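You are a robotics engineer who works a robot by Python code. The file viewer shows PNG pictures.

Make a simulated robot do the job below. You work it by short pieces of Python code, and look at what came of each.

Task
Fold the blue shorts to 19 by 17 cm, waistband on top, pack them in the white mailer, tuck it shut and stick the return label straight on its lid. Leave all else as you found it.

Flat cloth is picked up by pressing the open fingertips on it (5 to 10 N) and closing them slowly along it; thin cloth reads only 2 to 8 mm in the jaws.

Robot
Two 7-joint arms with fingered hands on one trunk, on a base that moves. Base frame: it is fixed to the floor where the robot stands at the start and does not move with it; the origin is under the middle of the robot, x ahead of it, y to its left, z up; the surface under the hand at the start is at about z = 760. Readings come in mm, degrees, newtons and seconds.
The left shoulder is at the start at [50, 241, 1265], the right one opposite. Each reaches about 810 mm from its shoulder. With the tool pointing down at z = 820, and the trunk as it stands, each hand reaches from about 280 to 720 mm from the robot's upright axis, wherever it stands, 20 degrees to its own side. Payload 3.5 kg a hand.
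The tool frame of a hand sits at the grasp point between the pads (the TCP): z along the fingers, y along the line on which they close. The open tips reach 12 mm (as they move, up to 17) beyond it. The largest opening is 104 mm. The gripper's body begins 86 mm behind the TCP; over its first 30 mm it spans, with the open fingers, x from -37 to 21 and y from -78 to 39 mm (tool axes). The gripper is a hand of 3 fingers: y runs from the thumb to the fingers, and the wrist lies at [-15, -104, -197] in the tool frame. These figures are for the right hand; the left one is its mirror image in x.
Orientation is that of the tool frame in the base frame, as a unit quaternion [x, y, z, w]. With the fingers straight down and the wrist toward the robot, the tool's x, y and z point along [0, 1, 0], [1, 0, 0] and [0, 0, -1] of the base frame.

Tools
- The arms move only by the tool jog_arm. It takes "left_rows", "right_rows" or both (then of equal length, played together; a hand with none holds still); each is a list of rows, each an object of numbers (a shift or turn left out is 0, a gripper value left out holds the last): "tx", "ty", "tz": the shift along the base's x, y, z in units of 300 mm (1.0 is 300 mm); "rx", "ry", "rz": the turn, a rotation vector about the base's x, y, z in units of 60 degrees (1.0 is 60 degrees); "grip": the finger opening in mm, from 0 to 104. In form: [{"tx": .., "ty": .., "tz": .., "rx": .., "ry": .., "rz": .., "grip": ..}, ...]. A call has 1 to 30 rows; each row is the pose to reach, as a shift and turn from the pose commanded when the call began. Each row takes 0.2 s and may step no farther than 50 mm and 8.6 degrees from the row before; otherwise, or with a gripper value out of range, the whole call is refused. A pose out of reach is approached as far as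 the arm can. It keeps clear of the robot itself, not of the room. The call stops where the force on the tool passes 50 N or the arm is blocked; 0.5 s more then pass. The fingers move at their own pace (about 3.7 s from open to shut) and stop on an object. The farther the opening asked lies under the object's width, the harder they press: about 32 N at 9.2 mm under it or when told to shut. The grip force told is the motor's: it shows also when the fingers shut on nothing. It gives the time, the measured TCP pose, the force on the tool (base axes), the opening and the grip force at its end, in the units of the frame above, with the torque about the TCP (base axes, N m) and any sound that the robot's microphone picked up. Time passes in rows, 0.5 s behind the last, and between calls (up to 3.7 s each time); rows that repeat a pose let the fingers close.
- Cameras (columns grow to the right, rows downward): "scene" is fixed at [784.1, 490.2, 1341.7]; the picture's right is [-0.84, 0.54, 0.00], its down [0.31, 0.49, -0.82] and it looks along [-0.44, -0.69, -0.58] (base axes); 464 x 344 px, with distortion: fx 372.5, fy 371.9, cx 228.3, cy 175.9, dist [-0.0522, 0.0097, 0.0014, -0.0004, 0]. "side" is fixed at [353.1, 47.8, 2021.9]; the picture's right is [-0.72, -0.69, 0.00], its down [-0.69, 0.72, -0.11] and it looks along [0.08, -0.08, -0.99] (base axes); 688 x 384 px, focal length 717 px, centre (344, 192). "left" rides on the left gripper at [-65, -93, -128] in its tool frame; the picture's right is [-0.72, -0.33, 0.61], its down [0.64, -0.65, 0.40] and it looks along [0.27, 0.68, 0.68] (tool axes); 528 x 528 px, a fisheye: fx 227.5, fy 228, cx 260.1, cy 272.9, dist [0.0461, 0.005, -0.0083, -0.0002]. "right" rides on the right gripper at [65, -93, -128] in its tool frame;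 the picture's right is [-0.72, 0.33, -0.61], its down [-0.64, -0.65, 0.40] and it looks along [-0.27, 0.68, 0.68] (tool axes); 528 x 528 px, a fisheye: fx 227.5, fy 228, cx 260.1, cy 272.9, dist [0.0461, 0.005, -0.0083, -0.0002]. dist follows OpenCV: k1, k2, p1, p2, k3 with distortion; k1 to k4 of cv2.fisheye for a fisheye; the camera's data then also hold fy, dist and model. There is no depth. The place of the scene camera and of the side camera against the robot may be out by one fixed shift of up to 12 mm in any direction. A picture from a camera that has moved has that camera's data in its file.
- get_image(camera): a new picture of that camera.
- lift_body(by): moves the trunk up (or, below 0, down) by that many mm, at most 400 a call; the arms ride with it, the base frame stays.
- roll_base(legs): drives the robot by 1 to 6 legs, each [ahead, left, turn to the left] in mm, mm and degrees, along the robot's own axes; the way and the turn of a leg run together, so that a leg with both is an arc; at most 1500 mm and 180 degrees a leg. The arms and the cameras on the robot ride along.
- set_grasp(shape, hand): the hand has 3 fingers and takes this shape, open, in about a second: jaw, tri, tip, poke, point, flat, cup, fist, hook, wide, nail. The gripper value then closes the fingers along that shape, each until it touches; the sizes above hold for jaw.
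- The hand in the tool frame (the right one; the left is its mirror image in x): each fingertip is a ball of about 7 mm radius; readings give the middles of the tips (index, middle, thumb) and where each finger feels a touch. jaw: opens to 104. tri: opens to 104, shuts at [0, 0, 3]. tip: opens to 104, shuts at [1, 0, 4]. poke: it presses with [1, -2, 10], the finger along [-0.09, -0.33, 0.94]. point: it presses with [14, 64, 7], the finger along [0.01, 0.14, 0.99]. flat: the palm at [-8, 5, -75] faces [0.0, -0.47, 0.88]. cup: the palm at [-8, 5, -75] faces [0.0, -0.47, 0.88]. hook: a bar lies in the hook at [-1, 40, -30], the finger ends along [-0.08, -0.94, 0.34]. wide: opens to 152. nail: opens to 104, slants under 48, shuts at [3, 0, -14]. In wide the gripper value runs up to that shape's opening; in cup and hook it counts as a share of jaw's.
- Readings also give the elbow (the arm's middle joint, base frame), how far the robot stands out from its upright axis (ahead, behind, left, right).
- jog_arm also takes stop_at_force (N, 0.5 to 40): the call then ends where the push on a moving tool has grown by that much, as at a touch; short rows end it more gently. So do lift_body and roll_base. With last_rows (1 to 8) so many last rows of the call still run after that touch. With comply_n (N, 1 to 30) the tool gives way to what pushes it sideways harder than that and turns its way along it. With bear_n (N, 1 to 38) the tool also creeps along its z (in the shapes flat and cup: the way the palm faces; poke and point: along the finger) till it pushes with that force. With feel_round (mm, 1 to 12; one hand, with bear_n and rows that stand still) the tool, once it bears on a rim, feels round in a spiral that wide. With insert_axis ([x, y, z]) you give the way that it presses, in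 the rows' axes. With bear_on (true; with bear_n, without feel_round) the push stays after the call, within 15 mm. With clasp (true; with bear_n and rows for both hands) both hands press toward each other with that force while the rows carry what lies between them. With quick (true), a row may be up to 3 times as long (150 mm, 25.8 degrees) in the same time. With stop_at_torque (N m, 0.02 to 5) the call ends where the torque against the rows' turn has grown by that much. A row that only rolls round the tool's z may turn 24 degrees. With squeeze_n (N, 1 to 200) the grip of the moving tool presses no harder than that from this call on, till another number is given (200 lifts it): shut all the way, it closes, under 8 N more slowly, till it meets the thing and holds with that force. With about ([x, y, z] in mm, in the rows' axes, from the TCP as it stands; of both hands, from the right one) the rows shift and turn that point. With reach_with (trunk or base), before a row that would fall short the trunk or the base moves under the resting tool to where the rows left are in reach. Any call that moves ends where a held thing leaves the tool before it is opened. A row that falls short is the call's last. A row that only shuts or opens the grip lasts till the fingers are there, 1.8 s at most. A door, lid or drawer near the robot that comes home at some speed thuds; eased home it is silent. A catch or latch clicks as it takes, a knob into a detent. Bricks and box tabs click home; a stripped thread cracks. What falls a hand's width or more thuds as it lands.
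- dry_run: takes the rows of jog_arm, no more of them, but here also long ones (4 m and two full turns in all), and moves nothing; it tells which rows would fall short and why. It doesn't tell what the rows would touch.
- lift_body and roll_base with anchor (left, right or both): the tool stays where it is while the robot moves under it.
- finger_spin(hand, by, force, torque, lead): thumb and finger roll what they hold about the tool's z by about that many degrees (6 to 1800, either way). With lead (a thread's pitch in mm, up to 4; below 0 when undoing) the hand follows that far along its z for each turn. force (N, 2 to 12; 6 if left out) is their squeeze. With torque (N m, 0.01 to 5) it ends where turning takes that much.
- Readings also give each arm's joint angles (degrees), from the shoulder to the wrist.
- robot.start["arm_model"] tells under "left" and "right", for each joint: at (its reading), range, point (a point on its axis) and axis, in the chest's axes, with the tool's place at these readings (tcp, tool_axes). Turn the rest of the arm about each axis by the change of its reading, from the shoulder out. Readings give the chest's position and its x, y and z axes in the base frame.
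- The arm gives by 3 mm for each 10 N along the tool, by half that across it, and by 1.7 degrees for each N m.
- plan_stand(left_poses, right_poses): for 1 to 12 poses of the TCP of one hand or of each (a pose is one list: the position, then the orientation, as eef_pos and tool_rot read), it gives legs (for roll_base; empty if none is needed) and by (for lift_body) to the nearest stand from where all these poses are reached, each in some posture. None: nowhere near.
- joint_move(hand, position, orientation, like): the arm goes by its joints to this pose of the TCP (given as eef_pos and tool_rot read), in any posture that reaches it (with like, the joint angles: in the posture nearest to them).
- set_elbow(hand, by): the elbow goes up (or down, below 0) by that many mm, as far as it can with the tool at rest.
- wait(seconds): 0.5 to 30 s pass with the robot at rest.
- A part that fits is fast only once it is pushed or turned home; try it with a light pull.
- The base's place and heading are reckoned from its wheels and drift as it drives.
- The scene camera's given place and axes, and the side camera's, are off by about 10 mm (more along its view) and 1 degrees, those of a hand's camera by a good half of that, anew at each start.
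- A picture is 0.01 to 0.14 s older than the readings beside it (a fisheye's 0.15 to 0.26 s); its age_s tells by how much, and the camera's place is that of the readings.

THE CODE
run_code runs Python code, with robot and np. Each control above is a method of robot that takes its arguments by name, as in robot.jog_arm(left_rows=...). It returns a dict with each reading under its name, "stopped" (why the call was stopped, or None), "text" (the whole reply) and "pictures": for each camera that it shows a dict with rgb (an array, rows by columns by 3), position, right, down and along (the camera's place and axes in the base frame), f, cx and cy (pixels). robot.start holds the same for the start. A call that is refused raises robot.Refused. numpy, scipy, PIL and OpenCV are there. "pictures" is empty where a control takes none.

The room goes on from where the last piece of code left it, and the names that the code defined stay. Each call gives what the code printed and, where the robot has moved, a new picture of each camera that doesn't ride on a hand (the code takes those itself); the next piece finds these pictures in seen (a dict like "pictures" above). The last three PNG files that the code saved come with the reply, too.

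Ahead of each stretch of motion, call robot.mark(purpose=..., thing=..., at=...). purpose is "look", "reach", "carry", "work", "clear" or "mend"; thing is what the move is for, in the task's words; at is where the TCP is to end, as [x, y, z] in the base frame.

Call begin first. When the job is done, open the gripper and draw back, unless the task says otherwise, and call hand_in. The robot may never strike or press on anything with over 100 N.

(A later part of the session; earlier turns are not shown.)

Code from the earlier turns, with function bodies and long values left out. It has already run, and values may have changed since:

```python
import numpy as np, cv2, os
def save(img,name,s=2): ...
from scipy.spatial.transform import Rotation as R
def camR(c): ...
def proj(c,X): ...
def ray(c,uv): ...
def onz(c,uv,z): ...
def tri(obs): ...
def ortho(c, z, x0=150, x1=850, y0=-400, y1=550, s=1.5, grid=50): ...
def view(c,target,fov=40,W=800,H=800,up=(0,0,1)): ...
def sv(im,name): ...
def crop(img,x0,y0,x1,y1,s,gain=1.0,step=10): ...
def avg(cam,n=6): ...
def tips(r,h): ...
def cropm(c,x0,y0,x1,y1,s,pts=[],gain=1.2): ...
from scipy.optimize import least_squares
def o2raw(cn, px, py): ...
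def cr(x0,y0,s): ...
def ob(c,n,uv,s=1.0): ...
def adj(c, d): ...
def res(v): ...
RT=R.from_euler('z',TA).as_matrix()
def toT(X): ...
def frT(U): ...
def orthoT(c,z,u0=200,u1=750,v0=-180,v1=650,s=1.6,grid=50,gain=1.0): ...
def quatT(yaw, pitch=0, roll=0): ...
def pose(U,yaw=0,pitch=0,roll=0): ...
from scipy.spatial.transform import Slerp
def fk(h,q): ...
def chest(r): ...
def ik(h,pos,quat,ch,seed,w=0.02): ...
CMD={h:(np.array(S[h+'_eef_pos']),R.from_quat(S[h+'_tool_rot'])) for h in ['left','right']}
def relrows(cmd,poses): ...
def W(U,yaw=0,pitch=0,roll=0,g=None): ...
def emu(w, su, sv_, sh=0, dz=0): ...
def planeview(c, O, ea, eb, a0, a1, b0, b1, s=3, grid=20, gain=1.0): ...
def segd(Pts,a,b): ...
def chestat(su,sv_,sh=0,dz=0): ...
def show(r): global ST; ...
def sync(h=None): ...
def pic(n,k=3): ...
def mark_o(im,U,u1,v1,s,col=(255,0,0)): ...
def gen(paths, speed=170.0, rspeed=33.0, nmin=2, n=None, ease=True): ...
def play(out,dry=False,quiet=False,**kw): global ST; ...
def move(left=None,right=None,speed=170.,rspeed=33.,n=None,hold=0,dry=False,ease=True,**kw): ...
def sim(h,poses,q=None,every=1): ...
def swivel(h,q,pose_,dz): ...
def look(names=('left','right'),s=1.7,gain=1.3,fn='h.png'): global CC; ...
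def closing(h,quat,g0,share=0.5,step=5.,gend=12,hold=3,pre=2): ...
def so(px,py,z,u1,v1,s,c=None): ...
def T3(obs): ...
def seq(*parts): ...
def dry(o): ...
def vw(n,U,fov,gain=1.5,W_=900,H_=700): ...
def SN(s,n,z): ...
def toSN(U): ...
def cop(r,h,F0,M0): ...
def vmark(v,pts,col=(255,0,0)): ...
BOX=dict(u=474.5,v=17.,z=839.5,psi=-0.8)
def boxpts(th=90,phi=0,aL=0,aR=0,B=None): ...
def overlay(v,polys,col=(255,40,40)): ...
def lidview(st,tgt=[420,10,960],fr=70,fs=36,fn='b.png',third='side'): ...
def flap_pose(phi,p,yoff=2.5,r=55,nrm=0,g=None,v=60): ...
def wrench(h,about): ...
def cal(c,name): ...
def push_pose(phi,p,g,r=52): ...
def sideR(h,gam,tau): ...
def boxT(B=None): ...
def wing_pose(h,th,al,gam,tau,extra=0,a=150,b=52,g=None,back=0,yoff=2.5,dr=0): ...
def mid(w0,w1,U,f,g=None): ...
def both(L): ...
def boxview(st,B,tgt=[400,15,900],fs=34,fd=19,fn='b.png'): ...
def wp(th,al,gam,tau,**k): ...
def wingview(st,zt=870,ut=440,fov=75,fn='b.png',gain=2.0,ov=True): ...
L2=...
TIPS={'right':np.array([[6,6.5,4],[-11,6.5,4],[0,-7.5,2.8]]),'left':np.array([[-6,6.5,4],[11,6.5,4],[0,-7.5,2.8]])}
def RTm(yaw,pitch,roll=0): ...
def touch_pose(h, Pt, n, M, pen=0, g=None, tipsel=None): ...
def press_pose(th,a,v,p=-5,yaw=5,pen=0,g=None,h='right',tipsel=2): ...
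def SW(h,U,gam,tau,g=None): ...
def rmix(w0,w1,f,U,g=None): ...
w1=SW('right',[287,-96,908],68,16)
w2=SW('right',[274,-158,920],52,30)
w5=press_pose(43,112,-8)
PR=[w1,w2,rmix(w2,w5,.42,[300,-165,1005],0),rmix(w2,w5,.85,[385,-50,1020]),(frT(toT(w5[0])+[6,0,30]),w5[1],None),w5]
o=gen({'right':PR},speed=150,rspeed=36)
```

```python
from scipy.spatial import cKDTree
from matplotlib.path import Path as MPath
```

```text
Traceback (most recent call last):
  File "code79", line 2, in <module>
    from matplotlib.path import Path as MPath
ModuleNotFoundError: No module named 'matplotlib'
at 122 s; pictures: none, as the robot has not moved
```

```python
from scipy.spatial import cKDTree
def hand_spheres(h,g):
    k=max(g,0)/2+7.5
    S=[(6,k,4,7.5),(-11,k,4,7.5),(7,8+.9*k,-12,8.5),(-12,8+.9*k,-12,8.5),(7,22+.6*k,-30,10),(-13,22+.6*k,-30,10),(8,27+.3*k,-52,10),(-14,27+.3*k,-52,10),(8,30,-76,12),(-14,30,-76,12),
       (-8,0,-98,27),(-8,-45,-115,30),(0,-k,3,7.5),(0,-k-7,-20,9),(0,-(.65*k+15),-45,14),(-3,-(.35*k+22),-68,18),(-5,-42,-90,23),(-12,-82,-135,36),(-15,-104,-197,50),(65,-93,-128,18)]
    S=np.array(S,float)
    if h=='left': S[:,0]*=-1
    return S
SN=['itip','mtip','i1','m1','i2','m2','i3','m3','ik','mk','palm','palm2','ttip','t1','t2','t3','t4','flange','wrist','cam']
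def fillpoly(P,step=4):
    P=np.array(P); c=P.mean(0); out=[]
    for i in range(len(P)):
        A,B_=P[i],P[(i+1)%len(P)]; n=int(max(np.linalg.norm(A-c),np.linalg.norm(B_-c),np.linalg.norm(A-B_))/step)+1
        a,b=np.meshgrid(np.arange(n+1)/n,np.arange(n+1)/n); m=a+b<=1+1e-9
        out.append(c+a[m,None]*(A-c)+b[m,None]*(B_-c))
    return np.vstack(out)
def boxcloud(th,phi,al=90):
    P=[toT(p) for p in boxpts(th,phi,al,al)]; pts=[fillpoly(p) for p in P[:4]]
    Rb,O=boxT()
    for a,b in [((0,123),(-214,123)),((0,-123),(-214,-123)),((-213,127),(-213,-127)),((1,127),(1,-127))]:
        pts.append(fillpoly([O+Rb@np.array([*a,2]),O+Rb@np.array([*b,2]),O+Rb@np.array([*b,-80]),O+Rb@np.array([*a,-80])]))
    return cKDTree(np.vstack(pts))
def clear(h,poses,tree,g0=0,every=1):
    g=g0
    for i,(p,ro,gg) in enumerate(poses):
        if gg is not None: g=gg
        S=hand_spheres(h,g); Pp=toT(p+ro.apply(S[:,:3])); d=tree.query(Pp)[0]-S[:,3]-1.5; j=np.argsort(d)[:2]
        if i%every==0 or i==len(poses)-1: print(i,toT(p).round(0),[(SN[k],round(d[k])) for k in j],'zmin',round((Pp[:,2]-S[:,3]).min()))
tr43=boxcloud(43,60)
w2=SW('right',[282,-152,915],56,26)
PR=[w1,w2,rmix(w2,w5,.45,[355,-165,950],0),rmix(w2,w5,.85,[412,-80,965]),(frT(toT(w5[0])+[6,-8,24]),w5[1],None),w5]
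o=gen({'right':PR},speed=150,rspeed=36); print(len(o['right']),dry(o)); q=sim('right',o['right'],every=3); clear('right',o['right'],tr43,22)
```

```text
22 True
[309.1 -90.3 904. ] [ -1.3  18.7 -57.2 107.8 -73.9 -76.8 170. ] 0.0 el [ -55.8 -294.3  971.9] wr [ 90.2 -58.1 937.4] clear 387 168
[ 279.3 -117.   911. ] [ -5.4  30.7 -56.9 121.  -66.4 -73.9 163. ] 0.0 el [ -73.1 -353.5  995.2] wr [  62.2 -110.5  964.6] clear 415 198
[ 291.  -162.4  921.3] [ -1.   49.2 -53.2 132.2 -44.4 -67.2 150.8] 0.0 el [ -45.1 -433.9 1050.4] wr [  86.7 -190.7 1007.9] clear 391 186
[ 336.2 -169.4  943. ] [ 17.9  56.9 -53.7 134.3 -12.9 -64.8 124.4] 0.0 el [  18.  -460.4 1089.8] wr [ 157.  -218.6 1067.6] clear 329 141
[ 380.5 -141.6  958.2] [ 40.7  49.9 -58.7 126.4  15.4 -71.4  93.7] 0.0 el [  96.8 -435.4 1101.6] wr [ 237.4 -194.3 1121.8] clear 259 96
[411.5 -81.4 965. ] [ 56.8  33.6 -65.  111.6  28.8 -82.   73.1] 0.0 el [ 176.6 -365.8 1111.5] wr [ 303.5 -120.6 1157. ] clear 178 66
[422.8 -12.1 956.1] [ 62.9  18.5 -69.9  97.2  30.7 -85.7  66.4] 0.0 el [ 215.  -290.8 1118. ] wr [ 331.7  -39.7 1158.6] clear 149 54
[415.   14.3 924.6] [ 61.8  13.2 -73.4  91.1  28.8 -84.1  65.5] 0.0 el [ 215.8 -263.  1109. ] wr [ 329.8   -8.3 1130.2] clear 147 62
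0 [309. -90. 904.] [('itip', 5), ('mtip', 7)] zmin 885
1 [293. -94. 907.] [('itip', 8), ('ttip', 13)] zmin 887
2 [284. -99. 909.] [('itip', 14), ('ttip', 18)] zmin 890
3 [ 279. -117.  911.] [('ttip', 22), ('itip', 32)] zmin 892
4 [ 280. -141.  913.] [('ttip', 35), ('itip', 54)] zmin 894
5 [ 283. -155.  916.] [('ttip', 51), ('itip', 58)] zmin 897
6 [ 291. -162.  921.] [('ttip', 56), ('itip', 63)] zmin 903
7 [ 303. -168.  928.] [('ttip', 60), ('itip', 67)] zmin 910
8 [ 319. -170.  936.] [('ttip', 62), ('itip', 68)] zmin 918
9 [ 336. -169.  943.] [('ttip', 62), ('itip', 66)] zmin 926
10 [ 352. -166.  949.] [('ttip', 59), ('itip', 61)] zmin 933
11 [ 367. -157.  954.] [('ttip', 51), ('itip', 53)] zmin 938
12 [ 381. -142.  958.] [('ttip', 37), ('itip', 41)] zmin 943
13 [ 393. -122.  962.] [('ttip', 25), ('itip', 33)] zmin 948
14 [ 404. -101.  964.] [('ttip', 23), ('t1', 33)] zmin 950
15 [411. -81. 965.] [('ttip', 28), ('mtip', 37)] zmin 952
16 [417. -59. 964.] [('ttip', 31), ('mtip', 40)] zmin 951
17 [421. -34. 961.] [('ttip', 31), ('mtip', 40)] zmin 948
18 [423. -12. 956.] [('ttip', 29), ('itip', 37)] zmin 944
19 [422.   3. 951.] [('ttip', 24), ('itip', 32)] zmin 939
20 [419.  10. 942.] [('ttip', 15), ('itip', 23)] zmin 930
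21 [415.  14. 925.] [('ttip', 0), ('itip', 8)] zmin 912
at 122 s; pictures: scene, side
```

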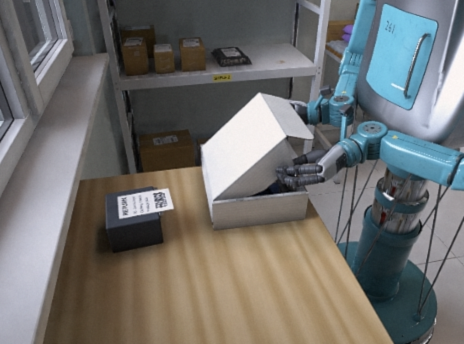

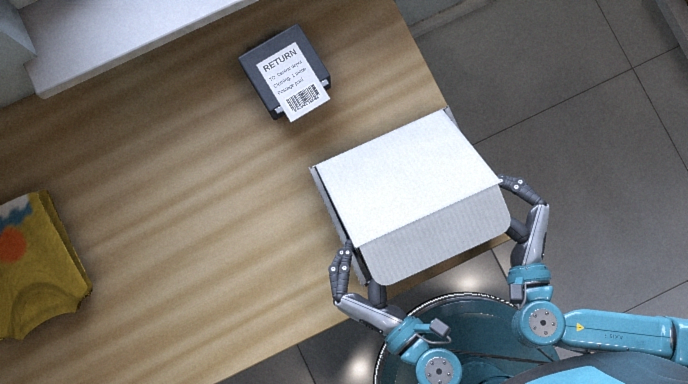

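```python
robot.mark(purpose='reach',thing="lid of the white mailer",at=[round(x) for x in w5[0]])
PR=[w1,w2,rmix(w2,w5,.45,[355,-158,950],0),rmix(w2,w5,.85,[412,-80,963]),(frT(toT(w5[0])+[7,-3,12]),w5[1],None)]
o=gen({'right':PR},speed=150,rspeed=36)
o['right']=[(CMD['right'][0],CMD['right'][1],20)]+o['right']
if dry(o):
    r=play(o,squeeze_n=25)
    look()
    boxview((43,59,90,90),BOX,fd=24)
```

```text
t 128.0 stopped: None base [-82.4, 50.6, -20.8] chest [-48.6, 39.6, 1266.2]
left T [335.  136.  901.9] y [0.36, 0.93, -0.0] z [0.91, -0.35, -0.22] F [ 1.9 -0.5  2.2] gap 0.0 gf 16.2 el [-32.5 343.  973. ]
    q [3.1, 20.5, -57.3, 105.6, -70.6, -75.1, 172.3] tips [[-6.9, 4.4, 4.3], [11.7, 5.6, 4.0], [-2.4, -8.7, 2.8]]
right T [421.5  11.1 936.5] y [0.99, 0.09, -0.09] z [-0.09, -0.01, -1.0] F [ 0.4 -0.4 -0.4] gap 0.0 gf 2.6 el [ 218.  -262.5 1111. ]
    q [62.4, 13.1, -71.2, 91.0, 29.7, -85.2, 63.3] tips [[7.0, 4.1, 3.8], [-11.2, 3.6, 3.9], [-1.5, -5.8, 1.7]]
  * left_touch [[-6.9, -0.5, 4.9], [11.0, -1.5, 3.9], [-0.8, -4.4, 1.5]]
  * right joints allow a turn about the tool's z of [80.0, -110.0]
at 128 s; pictures: scene, side, h.png, b.png
```

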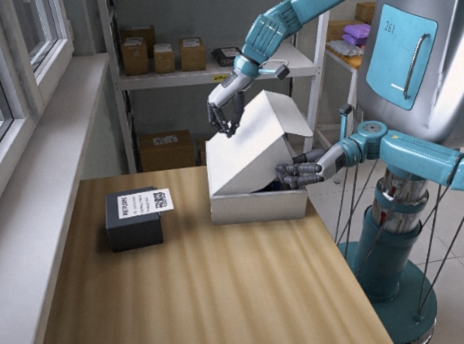

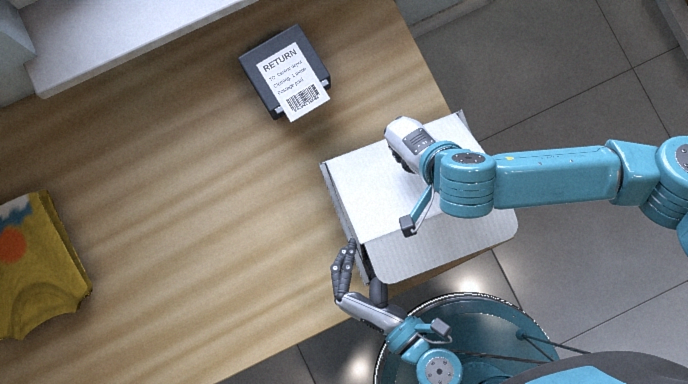

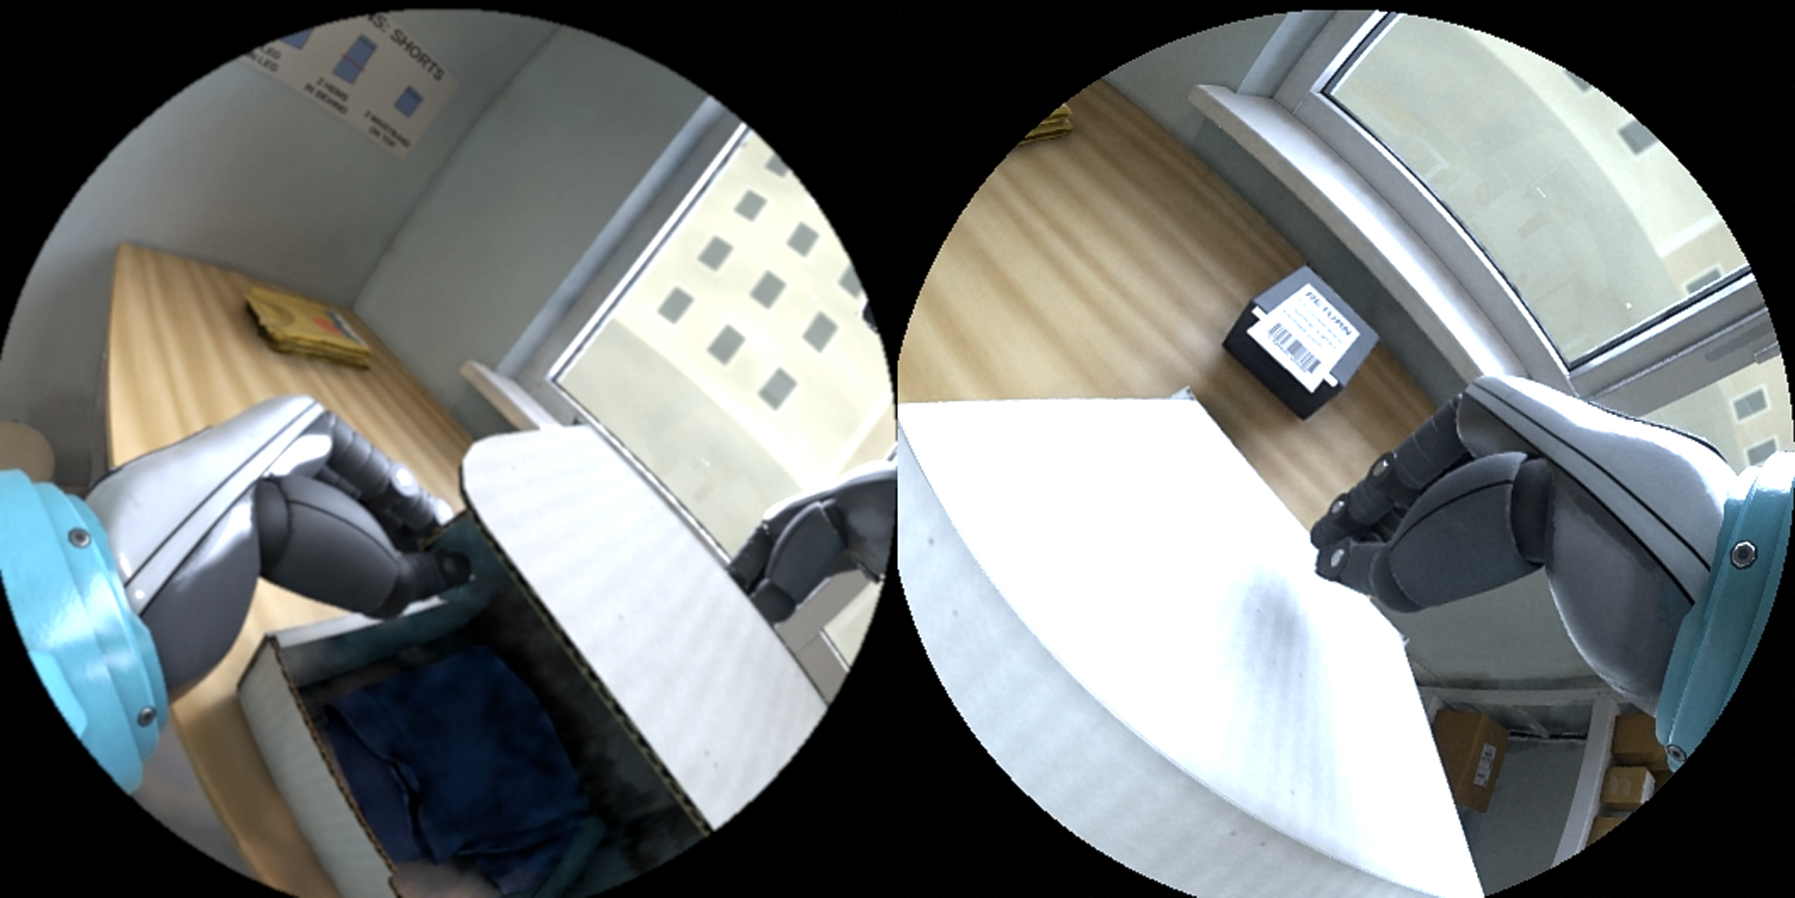

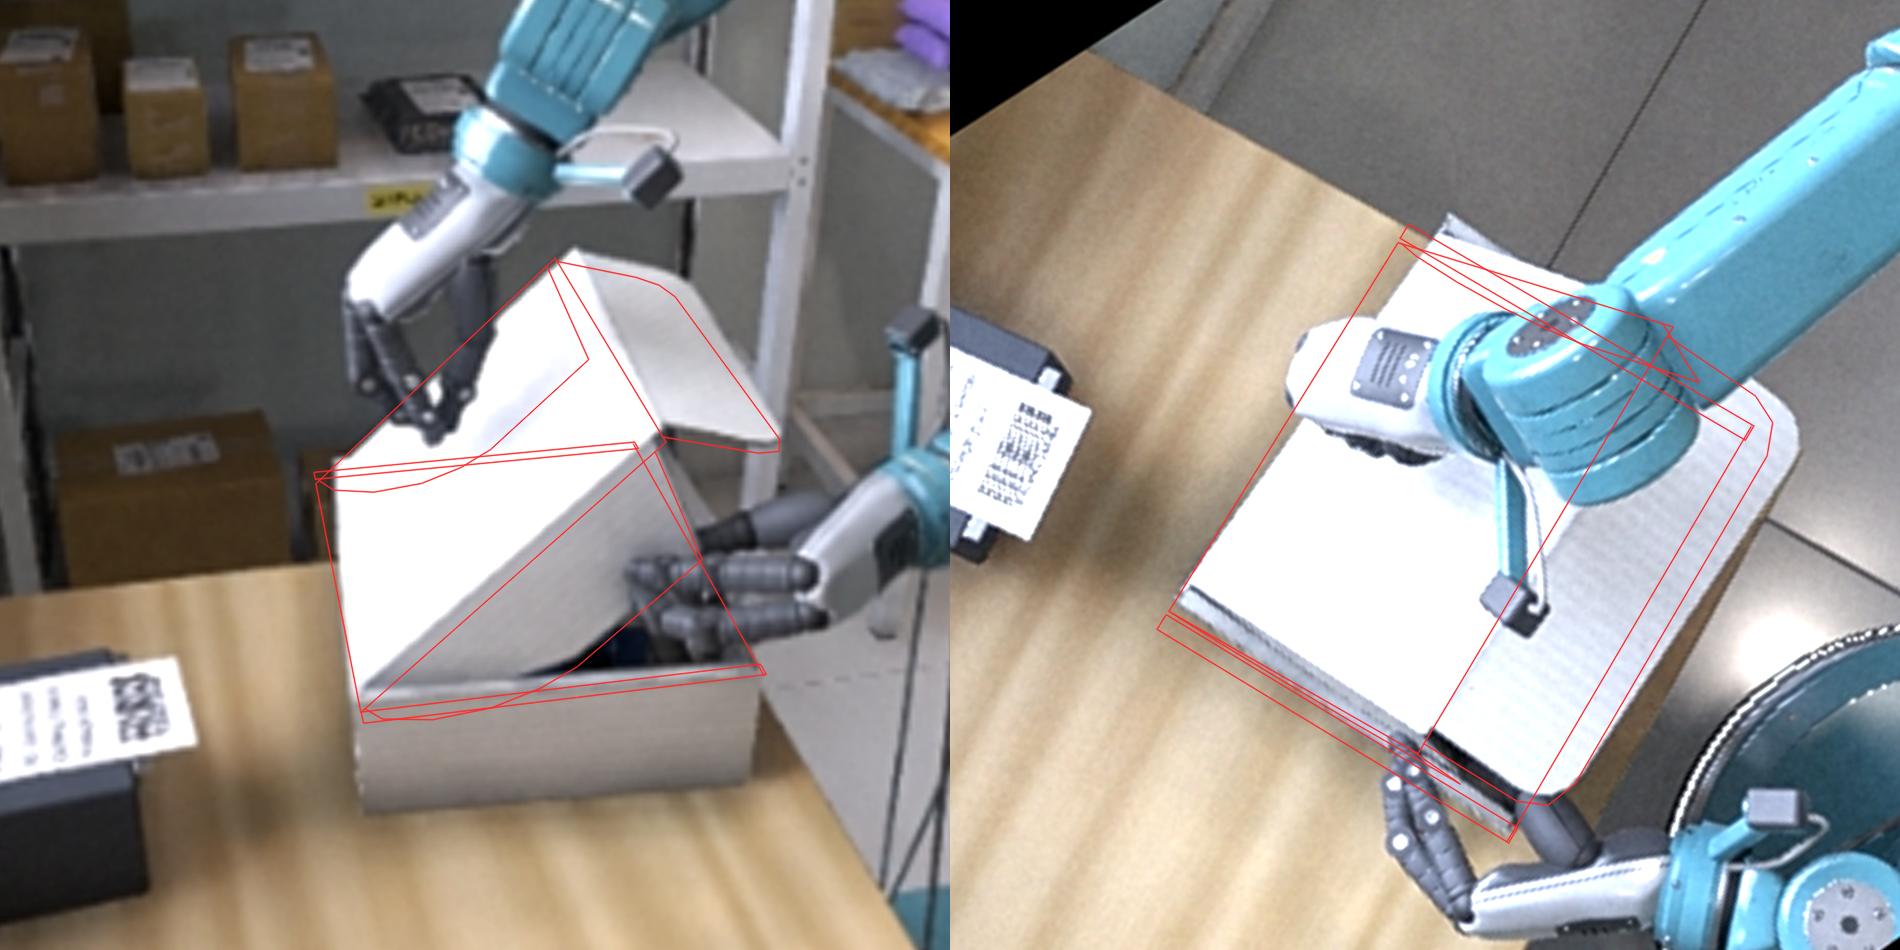

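```python
def fitbox(obs,views,x0):
    def model(x,name):
        B=dict(u=x[0],v=x[1],z=839.5,psi=x[2]); P=boxpts(x[3],x[4],90,90,B); Rb,O=boxT(B)
        d={'hR':P[0][0],'hL':P[0][1],'fL':P[0][2],'fR':P[0][3],'bBL':frT(O+Rb@[1.5,127.5,-79.5]),'bFL':frT(O+Rb@[-214,127.5,-79.5]),
           'tBL':frT(O+Rb@[1.5,127.5,2]),'tBR':frT(O+Rb@[1.5,-127.5,2]),'tFL':frT(O+Rb@[-214,127.5,2]),'tFR':frT(O+Rb@[-214,-127.5,2])}
        return d[name]
    def f(x): return np.concatenate([np.ravel(proj(views[c],model(x,n)[None]))-np.array(p) for c,n,p in obs]+[[0.01*(x[4]-x0[4])]])
    s=least_squares(f,x0); print(s.x.round(1),f(s.x).round(1)); return s.x
V={'scene':vw('scene',[400,15,900],34,1,950,950),'side':vw('side',[400,15,900],24,1,950,950)}
x=fitbox([('scene','fR',(577,251)),('scene','fL',(665,429)),('scene','hL',(362,689)),('scene','hR',(336,461)),('scene','bBL',(364,813)),('scene','bFL',(750,783)),('side','tBR',(1448-950,214)),('side','tBL',(1174-950,600)),('side','fL',(1428-950,736))],V,[479,5,-5,43,59])
B2=dict(u=x[0],v=x[1],z=839.5,psi=x[2])
boxview((x[3],59,90,90),B2,fd=24)
BOX_old=dict(BOX); BOX.update(B2)
ims=[overlay(vw('left',[330,60,870],90,1.5,950,950),boxpts(x[3],59,90,90)),overlay(vw('right',[420,10,900],125,1.0,950,950),boxpts(x[3],59,90,90))]
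sv(np.hstack(ims),'c.png')
```

```text
[473.5   1.6  -5.   43.3  59. ] [-1.3 -1.9 -2.3  1.9 -1.6  0.3  1.7  5.9  0.5  5.2  0.7  1.   2.2 -3.6  1.6 -1.2  2.4  1.2  0. ]
at 128 s; pictures: b.png, c.png
```

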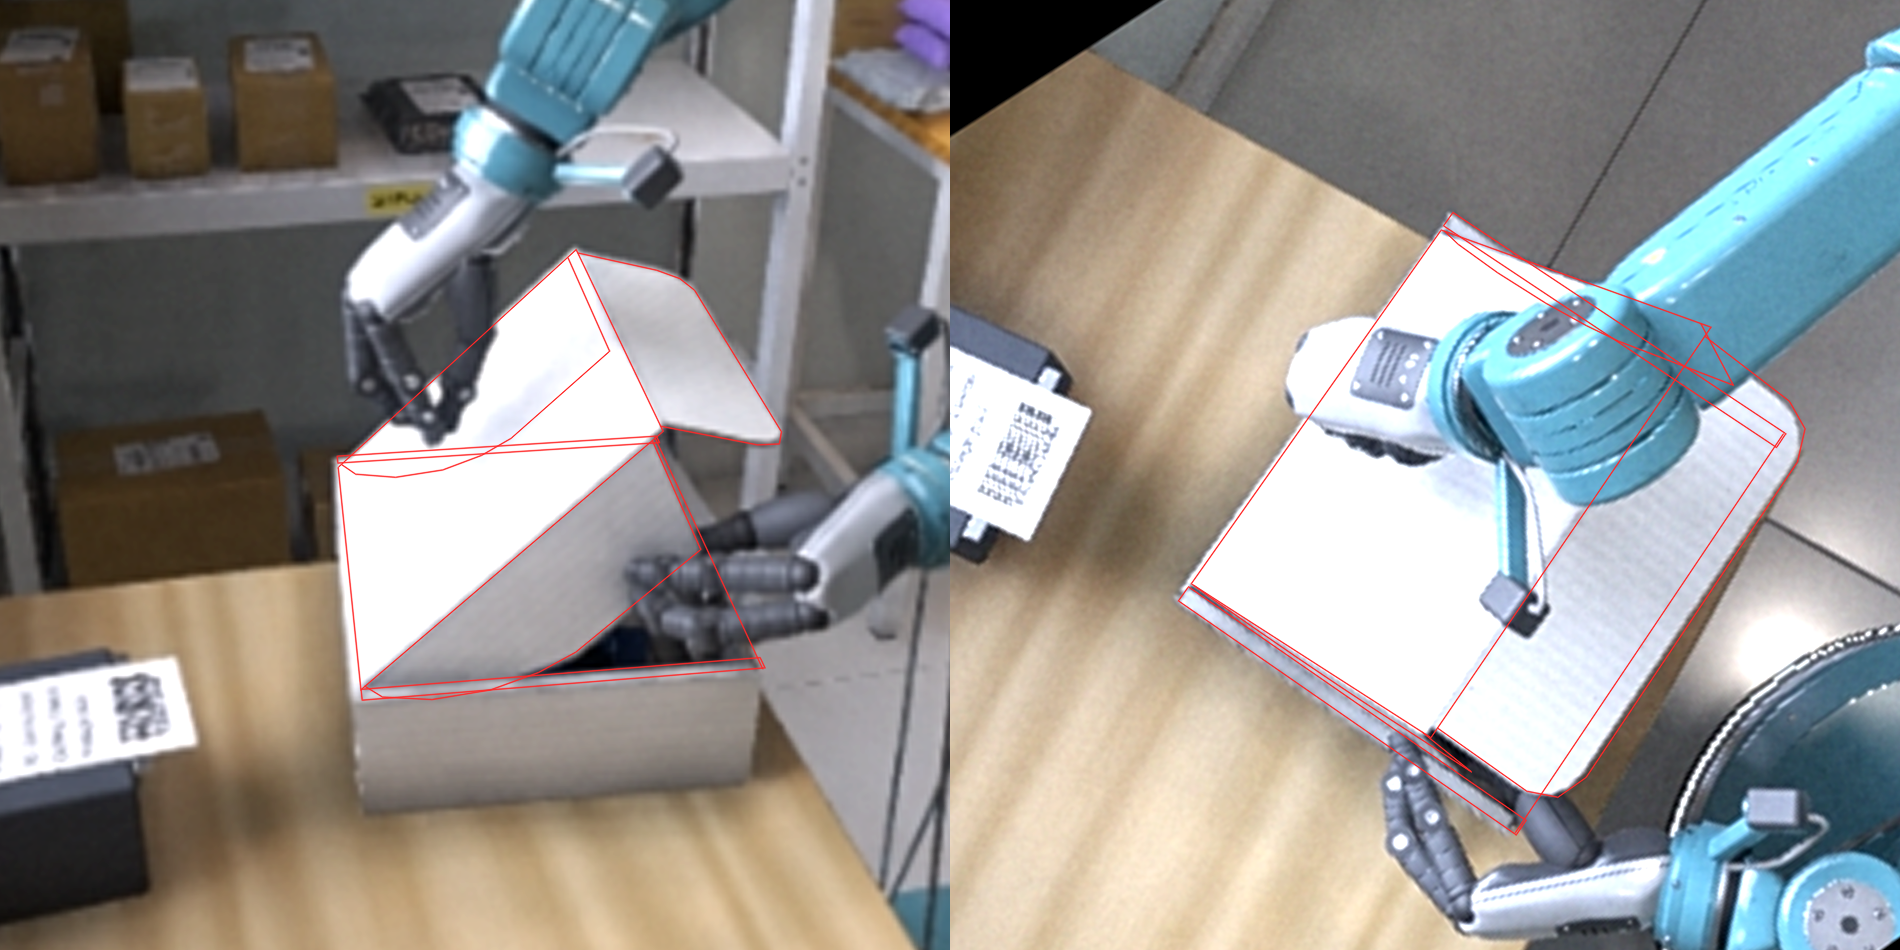

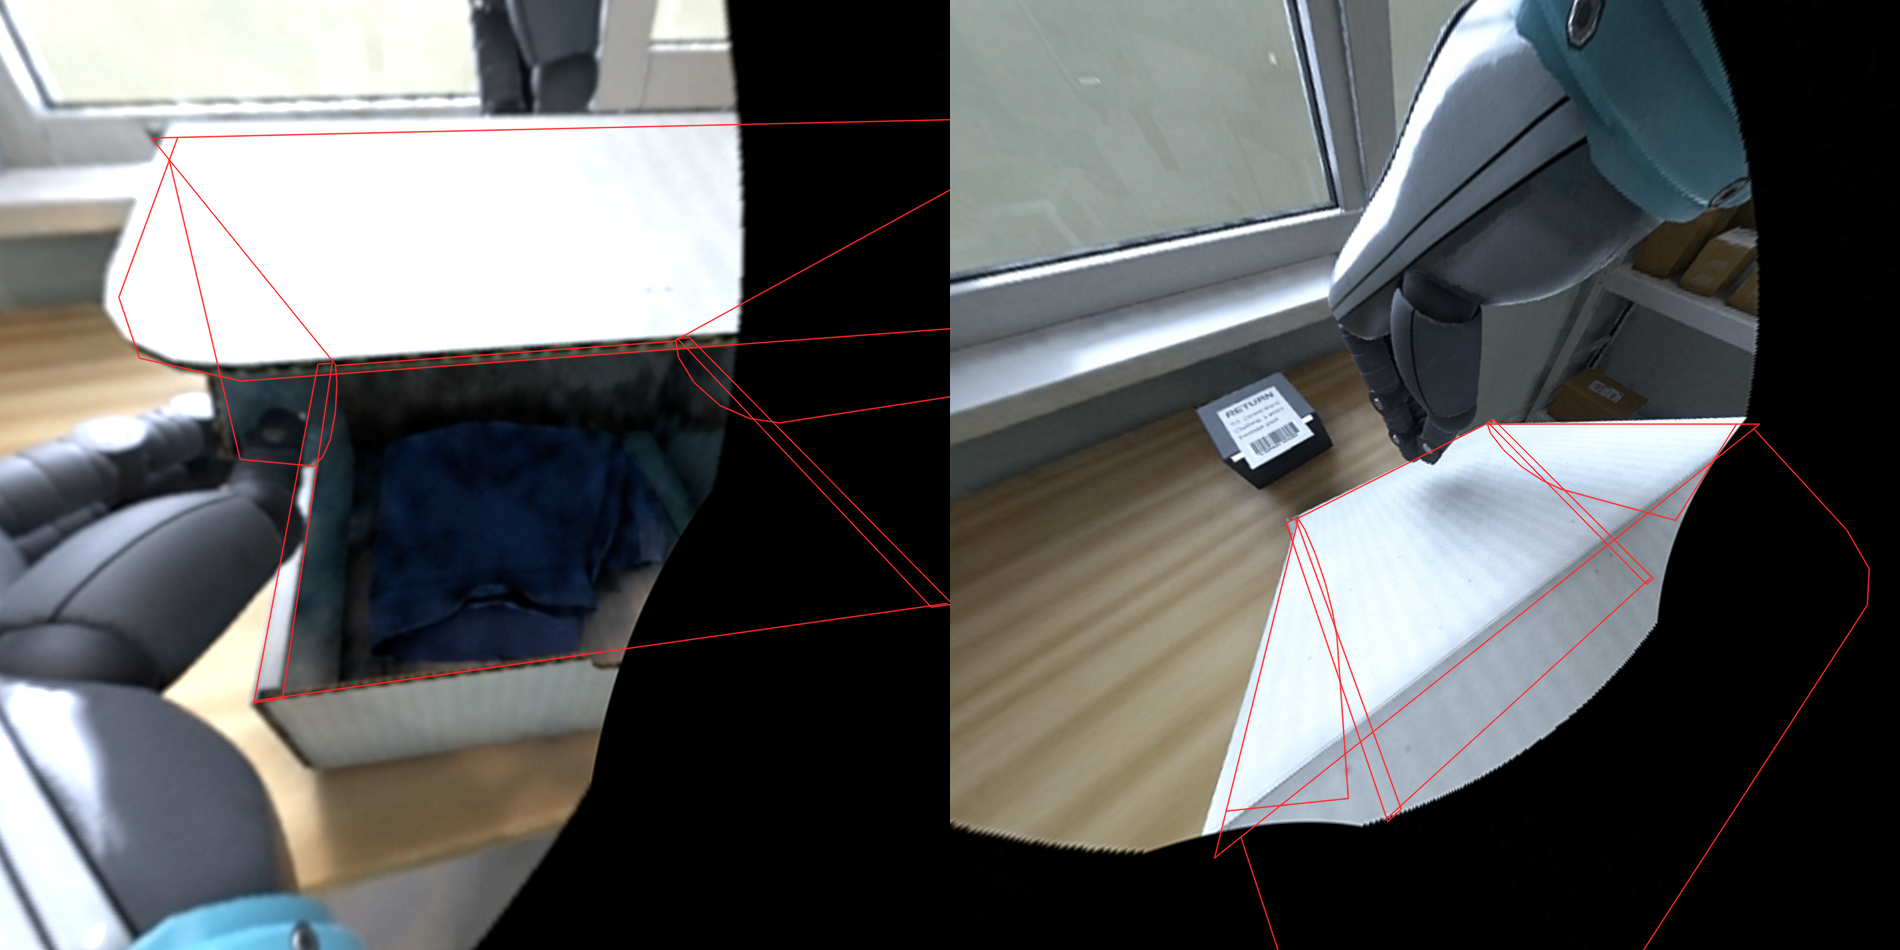

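```python
BOX.update(u=474.2,v=2.2,psi=-5.0)
TIPS={'right':np.array([[6.5,4.2,3.8],[-11,4,3.9],[-1,-6,1.8]]),'left':np.array([[-6.5,4.2,3.8],[11,4,3.9],[1,-6,1.8]])}
def fpush(th,phi,r,v,yaw,pitch,pen=0,g=None,roll=0):
    t=np.radians(th); d=np.radians(th-phi); Rb,O=boxT(); ea=np.array([-np.cos(t),0,np.sin(t)])
    ef=np.array([-np.cos(d),0,np.sin(d)]); n=np.array([-np.sin(d),0,-np.cos(d)])
    return touch_pose('left',O+Rb@(209.5*ea+r*ef-1.5*n+np.array([0,v,0])),Rb@n,RTm(yaw,pitch,roll),pen,g)
t0=press_pose(43.5,112,2,pen=0.5)
l1=SW('left',[293,143,908],68,16); l2=SW('left',[283,197,915],57,25)
f0=fpush(24,59,45,18,-28,52,pen=-14)
print(toT(t0[0]),toT(f0[0]))
oL=gen({'left':[l1,l2]},speed=130,rspeed=36)
print(dry(oL)); clear('left',oL['left'],boxcloud(43.5,59,88),20)
for yaw,pitch in [(-28,52),(-40,52),(-15,52),(-28,40),(-40,40)]:
    print(yaw,pitch)
    ws=[fpush(24,59,45,18,yaw,pitch,pen=-14),fpush(24,82,45,18,yaw,pitch),fpush(23,105,42,18,yaw,pitch),fpush(16,102,32,18,yaw,pitch)]
    o=gen({'left':[l1,l2,rmix(l2,ws[0],.6,[250,165,935])]+ws},speed=200,rspeed=40); print(len(o['left']),dry(o)); q=sim('left',o['left'],every=4)
    clear('left',[ws[2]],boxcloud(23,105)); clear('left',[ws[3]],boxcloud(16,102))
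```

```text
[405.3  12.3 924. ] [225.2  34.1 917. ]
True
0 [310. 135. 904.] [('itip', 6), ('mtip', 9)] zmin 885
1 [291. 147. 909.] [('ttip', 14), ('itip', 17)] zmin 890
2 [284. 174. 913.] [('ttip', 29), ('itip', 43)] zmin 894
3 [283. 197. 915.] [('ttip', 47), ('t1', 65)] zmin 896
-28 52
21 True
[310.1 136.  904.6] [ -0.   22.1 -58.5 109.8 -71.5 -76.7 170.3] 0.0 el [-48.6 351.2 975.8] wr [ 90.5 111.1 938.9] clear 386 167
[283. 197. 915.] [ -3.7  44.4 -55.4 128.4 -54.8 -70.4 161.8] 0.0 el [ -57.3  454.3 1032.7] wr [ 70.8 210.1 984.6] clear 406 194
[271.4 187.1 928.4] [ -1.9  50.1 -61.  127.6 -68.9 -66.  149.6] 0.0 el [ -50.3  475.3 1051.6] wr [ 56.3 228.7 973.2] clear 421 206
[244.1 152.1 934.6] [  0.1  52.7 -67.6 127.5 -82.6 -59.4 130.5] 0.0 el [ -44.8  484.  1060.5] wr [ 38.3 233.6 967. ] clear 440 233
[223.9  42.9 921. ] [  5.   37.7 -75.  122.  -83.4 -51.3  98.8] 0.0 el [ -30.7  422.7 1009.1] wr [ 34.1 155.2 958.3] clear 443 253
[253.9  31.5 865.2] [ 10.   32.9 -76.  106.9 -88.4 -48.1 107.8] 0.0 el [ -8.1 400.8 998.1] wr [ 67.  148.  904.3] clear 410 223
0 [259.  31. 880.] [('mtip', -2), ('itip', 5)] zmin 863
0 [254.  32. 865.] [('mtip', -2), ('itip', 5)] zmin 848
-40 52
22 True
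[310.1 136.  904.6] [ -0.   22.1 -58.5 109.8 -71.5 -76.7 170.3] 0.0 el [-48.6 351.2 975.8] wr [ 90.5 111.1 938.9] clear 387 167
[283.  197.  914.9] [ -3.8  44.2 -55.4 128.2 -55.1 -70.5 162. ] 0.0 el [ -57.6  453.6 1032.2] wr [ 70.7 209.6 984. ] clear 406 194
[273.3 188.7 927.3] [ -2.   51.7 -60.5 126.3 -70.5 -62.9 155.3] 0.0 el [ -49.3  481.5 1058. ] wr [ 59.3 239.9 967.5] clear 419 204
[248.6 162.9 935. ] [  1.   57.7 -65.9 125.4 -87.3 -53.6 144.5] 0.0 el [ -39.6  501.2 1081.1] wr [ 51.6 265.8 960.1] clear 430 228
[223.4  61.6 925.2] [  6.1  46.5 -71.8 123.5 -88.5 -40.8 114.4] 0.0 el [ -25.   460.2 1037.5] wr [ 53.9 203.8 957.7] clear 423 254
[256.5  33.5 882.5] [ 13.5  39.8 -73.7 110.9 -91.5 -34.3 115.5] 0.0 el [   6.6  432.1 1019.4] wr [ 97.9 186.2 921.7] clear 379 220
[252.7  33.8 865.2] [ 13.8  38.9 -75.5 107.1 -96.  -36.  120.3] 0.0 el [   7.3  427.8 1016.6] wr [ 94.1 186.5 904.3] clear 383 224
0 [258.  33. 880.] [('mtip', -1), ('m1', 6)] zmin 863
0 [253.  34. 865.] [('mtip', -2), ('m1', 5)] zmin 848
-15 52
["left hand would fall short: row 15, 16, 17 (row 15: the arm would meet the robot's body; short by 7.0 mm and 1.0 degrees; another posture of the arm reaches the last pose; with reach_with the robot looks for a place from which the rows are in reach)"]
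20 False
[310.1 136.  904.6] [ -0.   22.1 -58.5 109.8 -71.5 -76.7 170.3] 0.0 el [-48.6 351.2 975.8] wr [ 90.5 111.1 938.9] clear 387 167
[283.  197.  915.1] [ -3.7  44.5 -55.5 128.4 -54.9 -70.4 161.6] 0.0 el [ -57.1  454.6 1033. ] wr [ 70.8 210.4 984.6] clear 406 194
[269.1 185.  929.6] [ -1.9  47.5 -61.7 128.9 -67.4 -70.3 142.8] 0.0 el [ -51.5  465.4 1042.2] wr [ 53.1 213.3 980.2] clear 424 208
[239.1 132.9 933.4] [ -0.3  43.7 -70.2 127.6 -80.4 -67.9 115.7] 0.0 el [ -50.5  449.1 1028.1] wr [ 25.2 185.4 972.7] clear 452 238
[228.   30.9 915.2] [  3.9  27.5 -77.2 116.9 -84.  -63.7  89.8] 0.0 el [-37.3 374.7 984.2] wr [ 19.7 102.3 954.4] clear 457 249
[255.8  29.5 865.2] [  7.4  24.9 -76.6 103.8 -86.  -61.7 100.6] 0.0 el [-19.8 361.8 979.9] wr [ 47.5 100.9 904.3] clear 430 221
0 [261.  29. 880.] [('mtip', -2), ('itip', 1)] zmin 863
0 [256.  29. 865.] [('mtip', -2), ('itip', 1)] zmin 848
-28 40
21 True
[309.9 136.  904.6] [ -0.1  22.1 -58.5 109.8 -71.5 -76.7 170.3] 0.0 el [-48.8 351.3 975.8] wr [ 90.3 111.1 939. ] clear 387 167
[283.  197.  915.1] [ -3.7  44.5 -55.4 128.4 -54.8 -70.3 161.7] 0.0 el [ -57.1  454.7 1033.1] wr [ 70.8 210.5 984.6] clear 406 194
[271.3 187.  928.5] [ -0.8  52.3 -60.7 130.5 -62.5 -64.6 145.8] 0.0 el [ -45.1  483.4 1059.9] wr [ 60.9 234.7 987.4] clear 417 206
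[244.1 152.1 934.6] [  3.   55.8 -67.6 133.9 -67.3 -57.3 120.1] 0.0 el [ -34.   494.8 1073.1] wr [ 47.5 237.6 998.5] clear 431 233
[223.8  43.4 922.1] [ 11.5  38.6 -78.  130.4 -58.9 -56.8  81. ] 0.0 el [  -3.9  426.5 1013.9] wr [  45.2  151.2 1002.6] clear 432 253
[253.9  31.6 866.4] [ 14.8  34.6 -77.8 116.2 -61.  -49.7  86.5] 0.0 el [  12.8  408.4 1005.6] wr [ 78.4 141.9 950.3] clear 399 223
0 [259.  31. 881.] [('mtip', -2), ('m1', 3)] zmin 867
0 [254.  32. 866.] [('mtip', -2), ('m1', 2)] zmin 852
-40 40
22 True
[309.7 136.  904.6] [ -0.1  22.2 -58.5 109.9 -71.5 -76.8 170.3] 0.0 el [-48.9 351.3 975.9] wr [ 90.1 111.2 939.1] clear 387 167
[283.  197.  915.1] [ -3.7  44.5 -55.4 128.4 -54.8 -70.3 161.7] 0.0 el [ -57.1  454.7 1033. ] wr [ 70.8 210.5 984.6] clear 406 194
[273.1 188.6 927.5] [ -1.   53.8 -60.2 128.9 -64.8 -61.2 151.4] 0.0 el [ -44.9  489.  1066.1] wr [ 63.4 245.5 980.4] clear 416 204
[248.6 162.9 935. ] [  3.1  61.2 -65.3 131.3 -72.9 -49.4 133.9] 0.0 el [ -32.1  511.8 1096.1] wr [ 59.9 269.7 989.8] clear 422 228
[223.4  62.4 926. ] [ 13.5  48.8 -76.  131.8 -59.7 -43.5  92.2] 0.0 el [   1.1  468.7 1048.6] wr [  63.5  200.2 1000.1] clear 413 254
[256.3  33.5 883.9] [ 21.1  41.8 -78.2 119.8 -54.8 -36.6  85.9] 0.0 el [  34.6  440.3 1032.5] wr [107.6 177.9 967.9] clear 369 221
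[252.6  33.8 866.4] [ 19.1  40.9 -77.8 116.4 -59.9 -35.2  89.9] 0.0 el [  27.6  436.3 1027.4] wr [103.9 178.2 950.3] clear 373 224
0 [258.  33. 881.] [('mtip', -2), ('m1', 3)] zmin 867
0 [253.  34. 866.] [('mtip', -2), ('m1', 1)] zmin 852
at 128 s; pictures: scene, side
```

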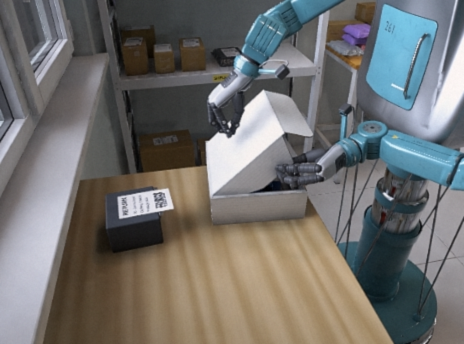

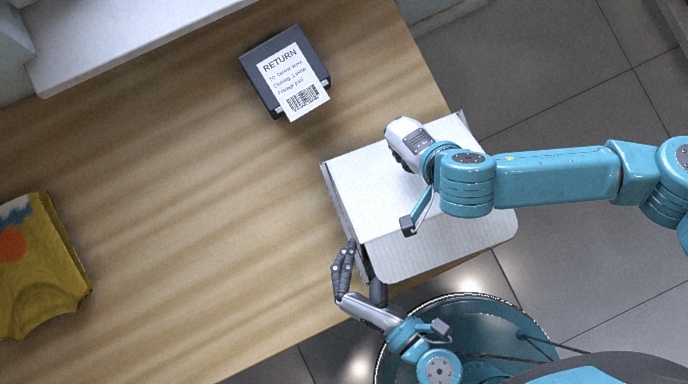

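```python
robot.mark(purpose='reach',thing="lid of the white mailer",at=[round(x) for x in t0[0]])
p0=CMD['right'][0]
oR=[(p0+(t0[0]-p0)*f,t0[1],None) for f in (.45,.8,.95,1.)]
r=play({'right':oR})
robot.mark(purpose='clear',thing="left wing of the white mailer",at=[round(x) for x in l2[0]])
oL=gen({'left':[l1,l2]},speed=110,rspeed=36)
oL['left']=[(CMD['left'][0],CMD['left'][1],20)]+oL['left']
r=play(oL,squeeze_n=25)
look()
boxview((43.5,59,89,89),BOX,fd=24)
```

```text
t 129.3 stopped: None base [-82.3, 50.6, -20.8] chest [-48.4, 39.8, 1266.2]
left T [334.9 135.9 901.8] y [0.36, 0.93, -0.0] z [0.91, -0.35, -0.22] F [ 1.5 -1.1  3.5] gap 0.0 gf 15.5 el [-32.5 343.  973. ]
    q [3.1, 20.5, -57.4, 105.6, -70.6, -75.1, 172.3] tips [[-5.7, 3.8, 3.5], [11.7, 5.6, 4.0], [-0.3, -8.6, 2.8]]
right T [405.6  12.1 924.8] y [0.99, 0.09, -0.09] z [-0.09, -0.01, -1.0] F [ 2.2 -0.4  2.4] gap 0.0 gf 6.7 el [ 211.2 -267.2 1102. ]
    q [60.2, 14.0, -72.2, 94.0, 27.6, -85.8, 65.4] tips [[7.0, 4.1, 3.8], [-11.2, 3.6, 3.9], [-0.8, -5.3, 1.3]]
  * left_touch [[-6.2, 0.7, 5.0], [11.4, -1.3, 5.0], [0.0, -4.8, 2.4]]
  * right_touch [None, None, [1.1, -4.5, 6.9]]
  * right joints allow a turn about the tool's z of [90.0, -120.0]
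t 131.9 stopped: None base [-82.4, 50.6, -20.8] chest [-48.4, 39.8, 1266.4]
left T [283.7 196.7 915.8] y [0.54, 0.84, -0.01] z [0.76, -0.49, -0.42] F [ 1.1 -1.   1.4] gap 20.8 gf 0.0 el [ -60.3  452.2 1031. ]
    q [-4.4, 43.7, -54.3, 128.5, -54.5, -70.0, 161.2] tips [[-5.8, 17.1, 4.2], [11.5, 16.8, 3.5], [0.1, -18.3, 3.2]]
right T [405.2  12.  924.2] y [0.99, 0.09, -0.09] z [-0.09, -0.01, -1.0] F [ 0.1 -0.2  1.1] gap 0.2 gf 3.1 el [ 211.2 -267.2 1102. ]
    q [60.1, 14.0, -72.2, 94.0, 27.6, -85.7, 65.4] tips [[6.8, 3.1, 4.1], [-11.2, 5.0, 2.8], [-2.6, -4.5, 0.7]]
  * left joints allow a turn about the tool's z of [210.0, -120.0]
at 132 s; pictures: scene, side, h.png, b.png
```

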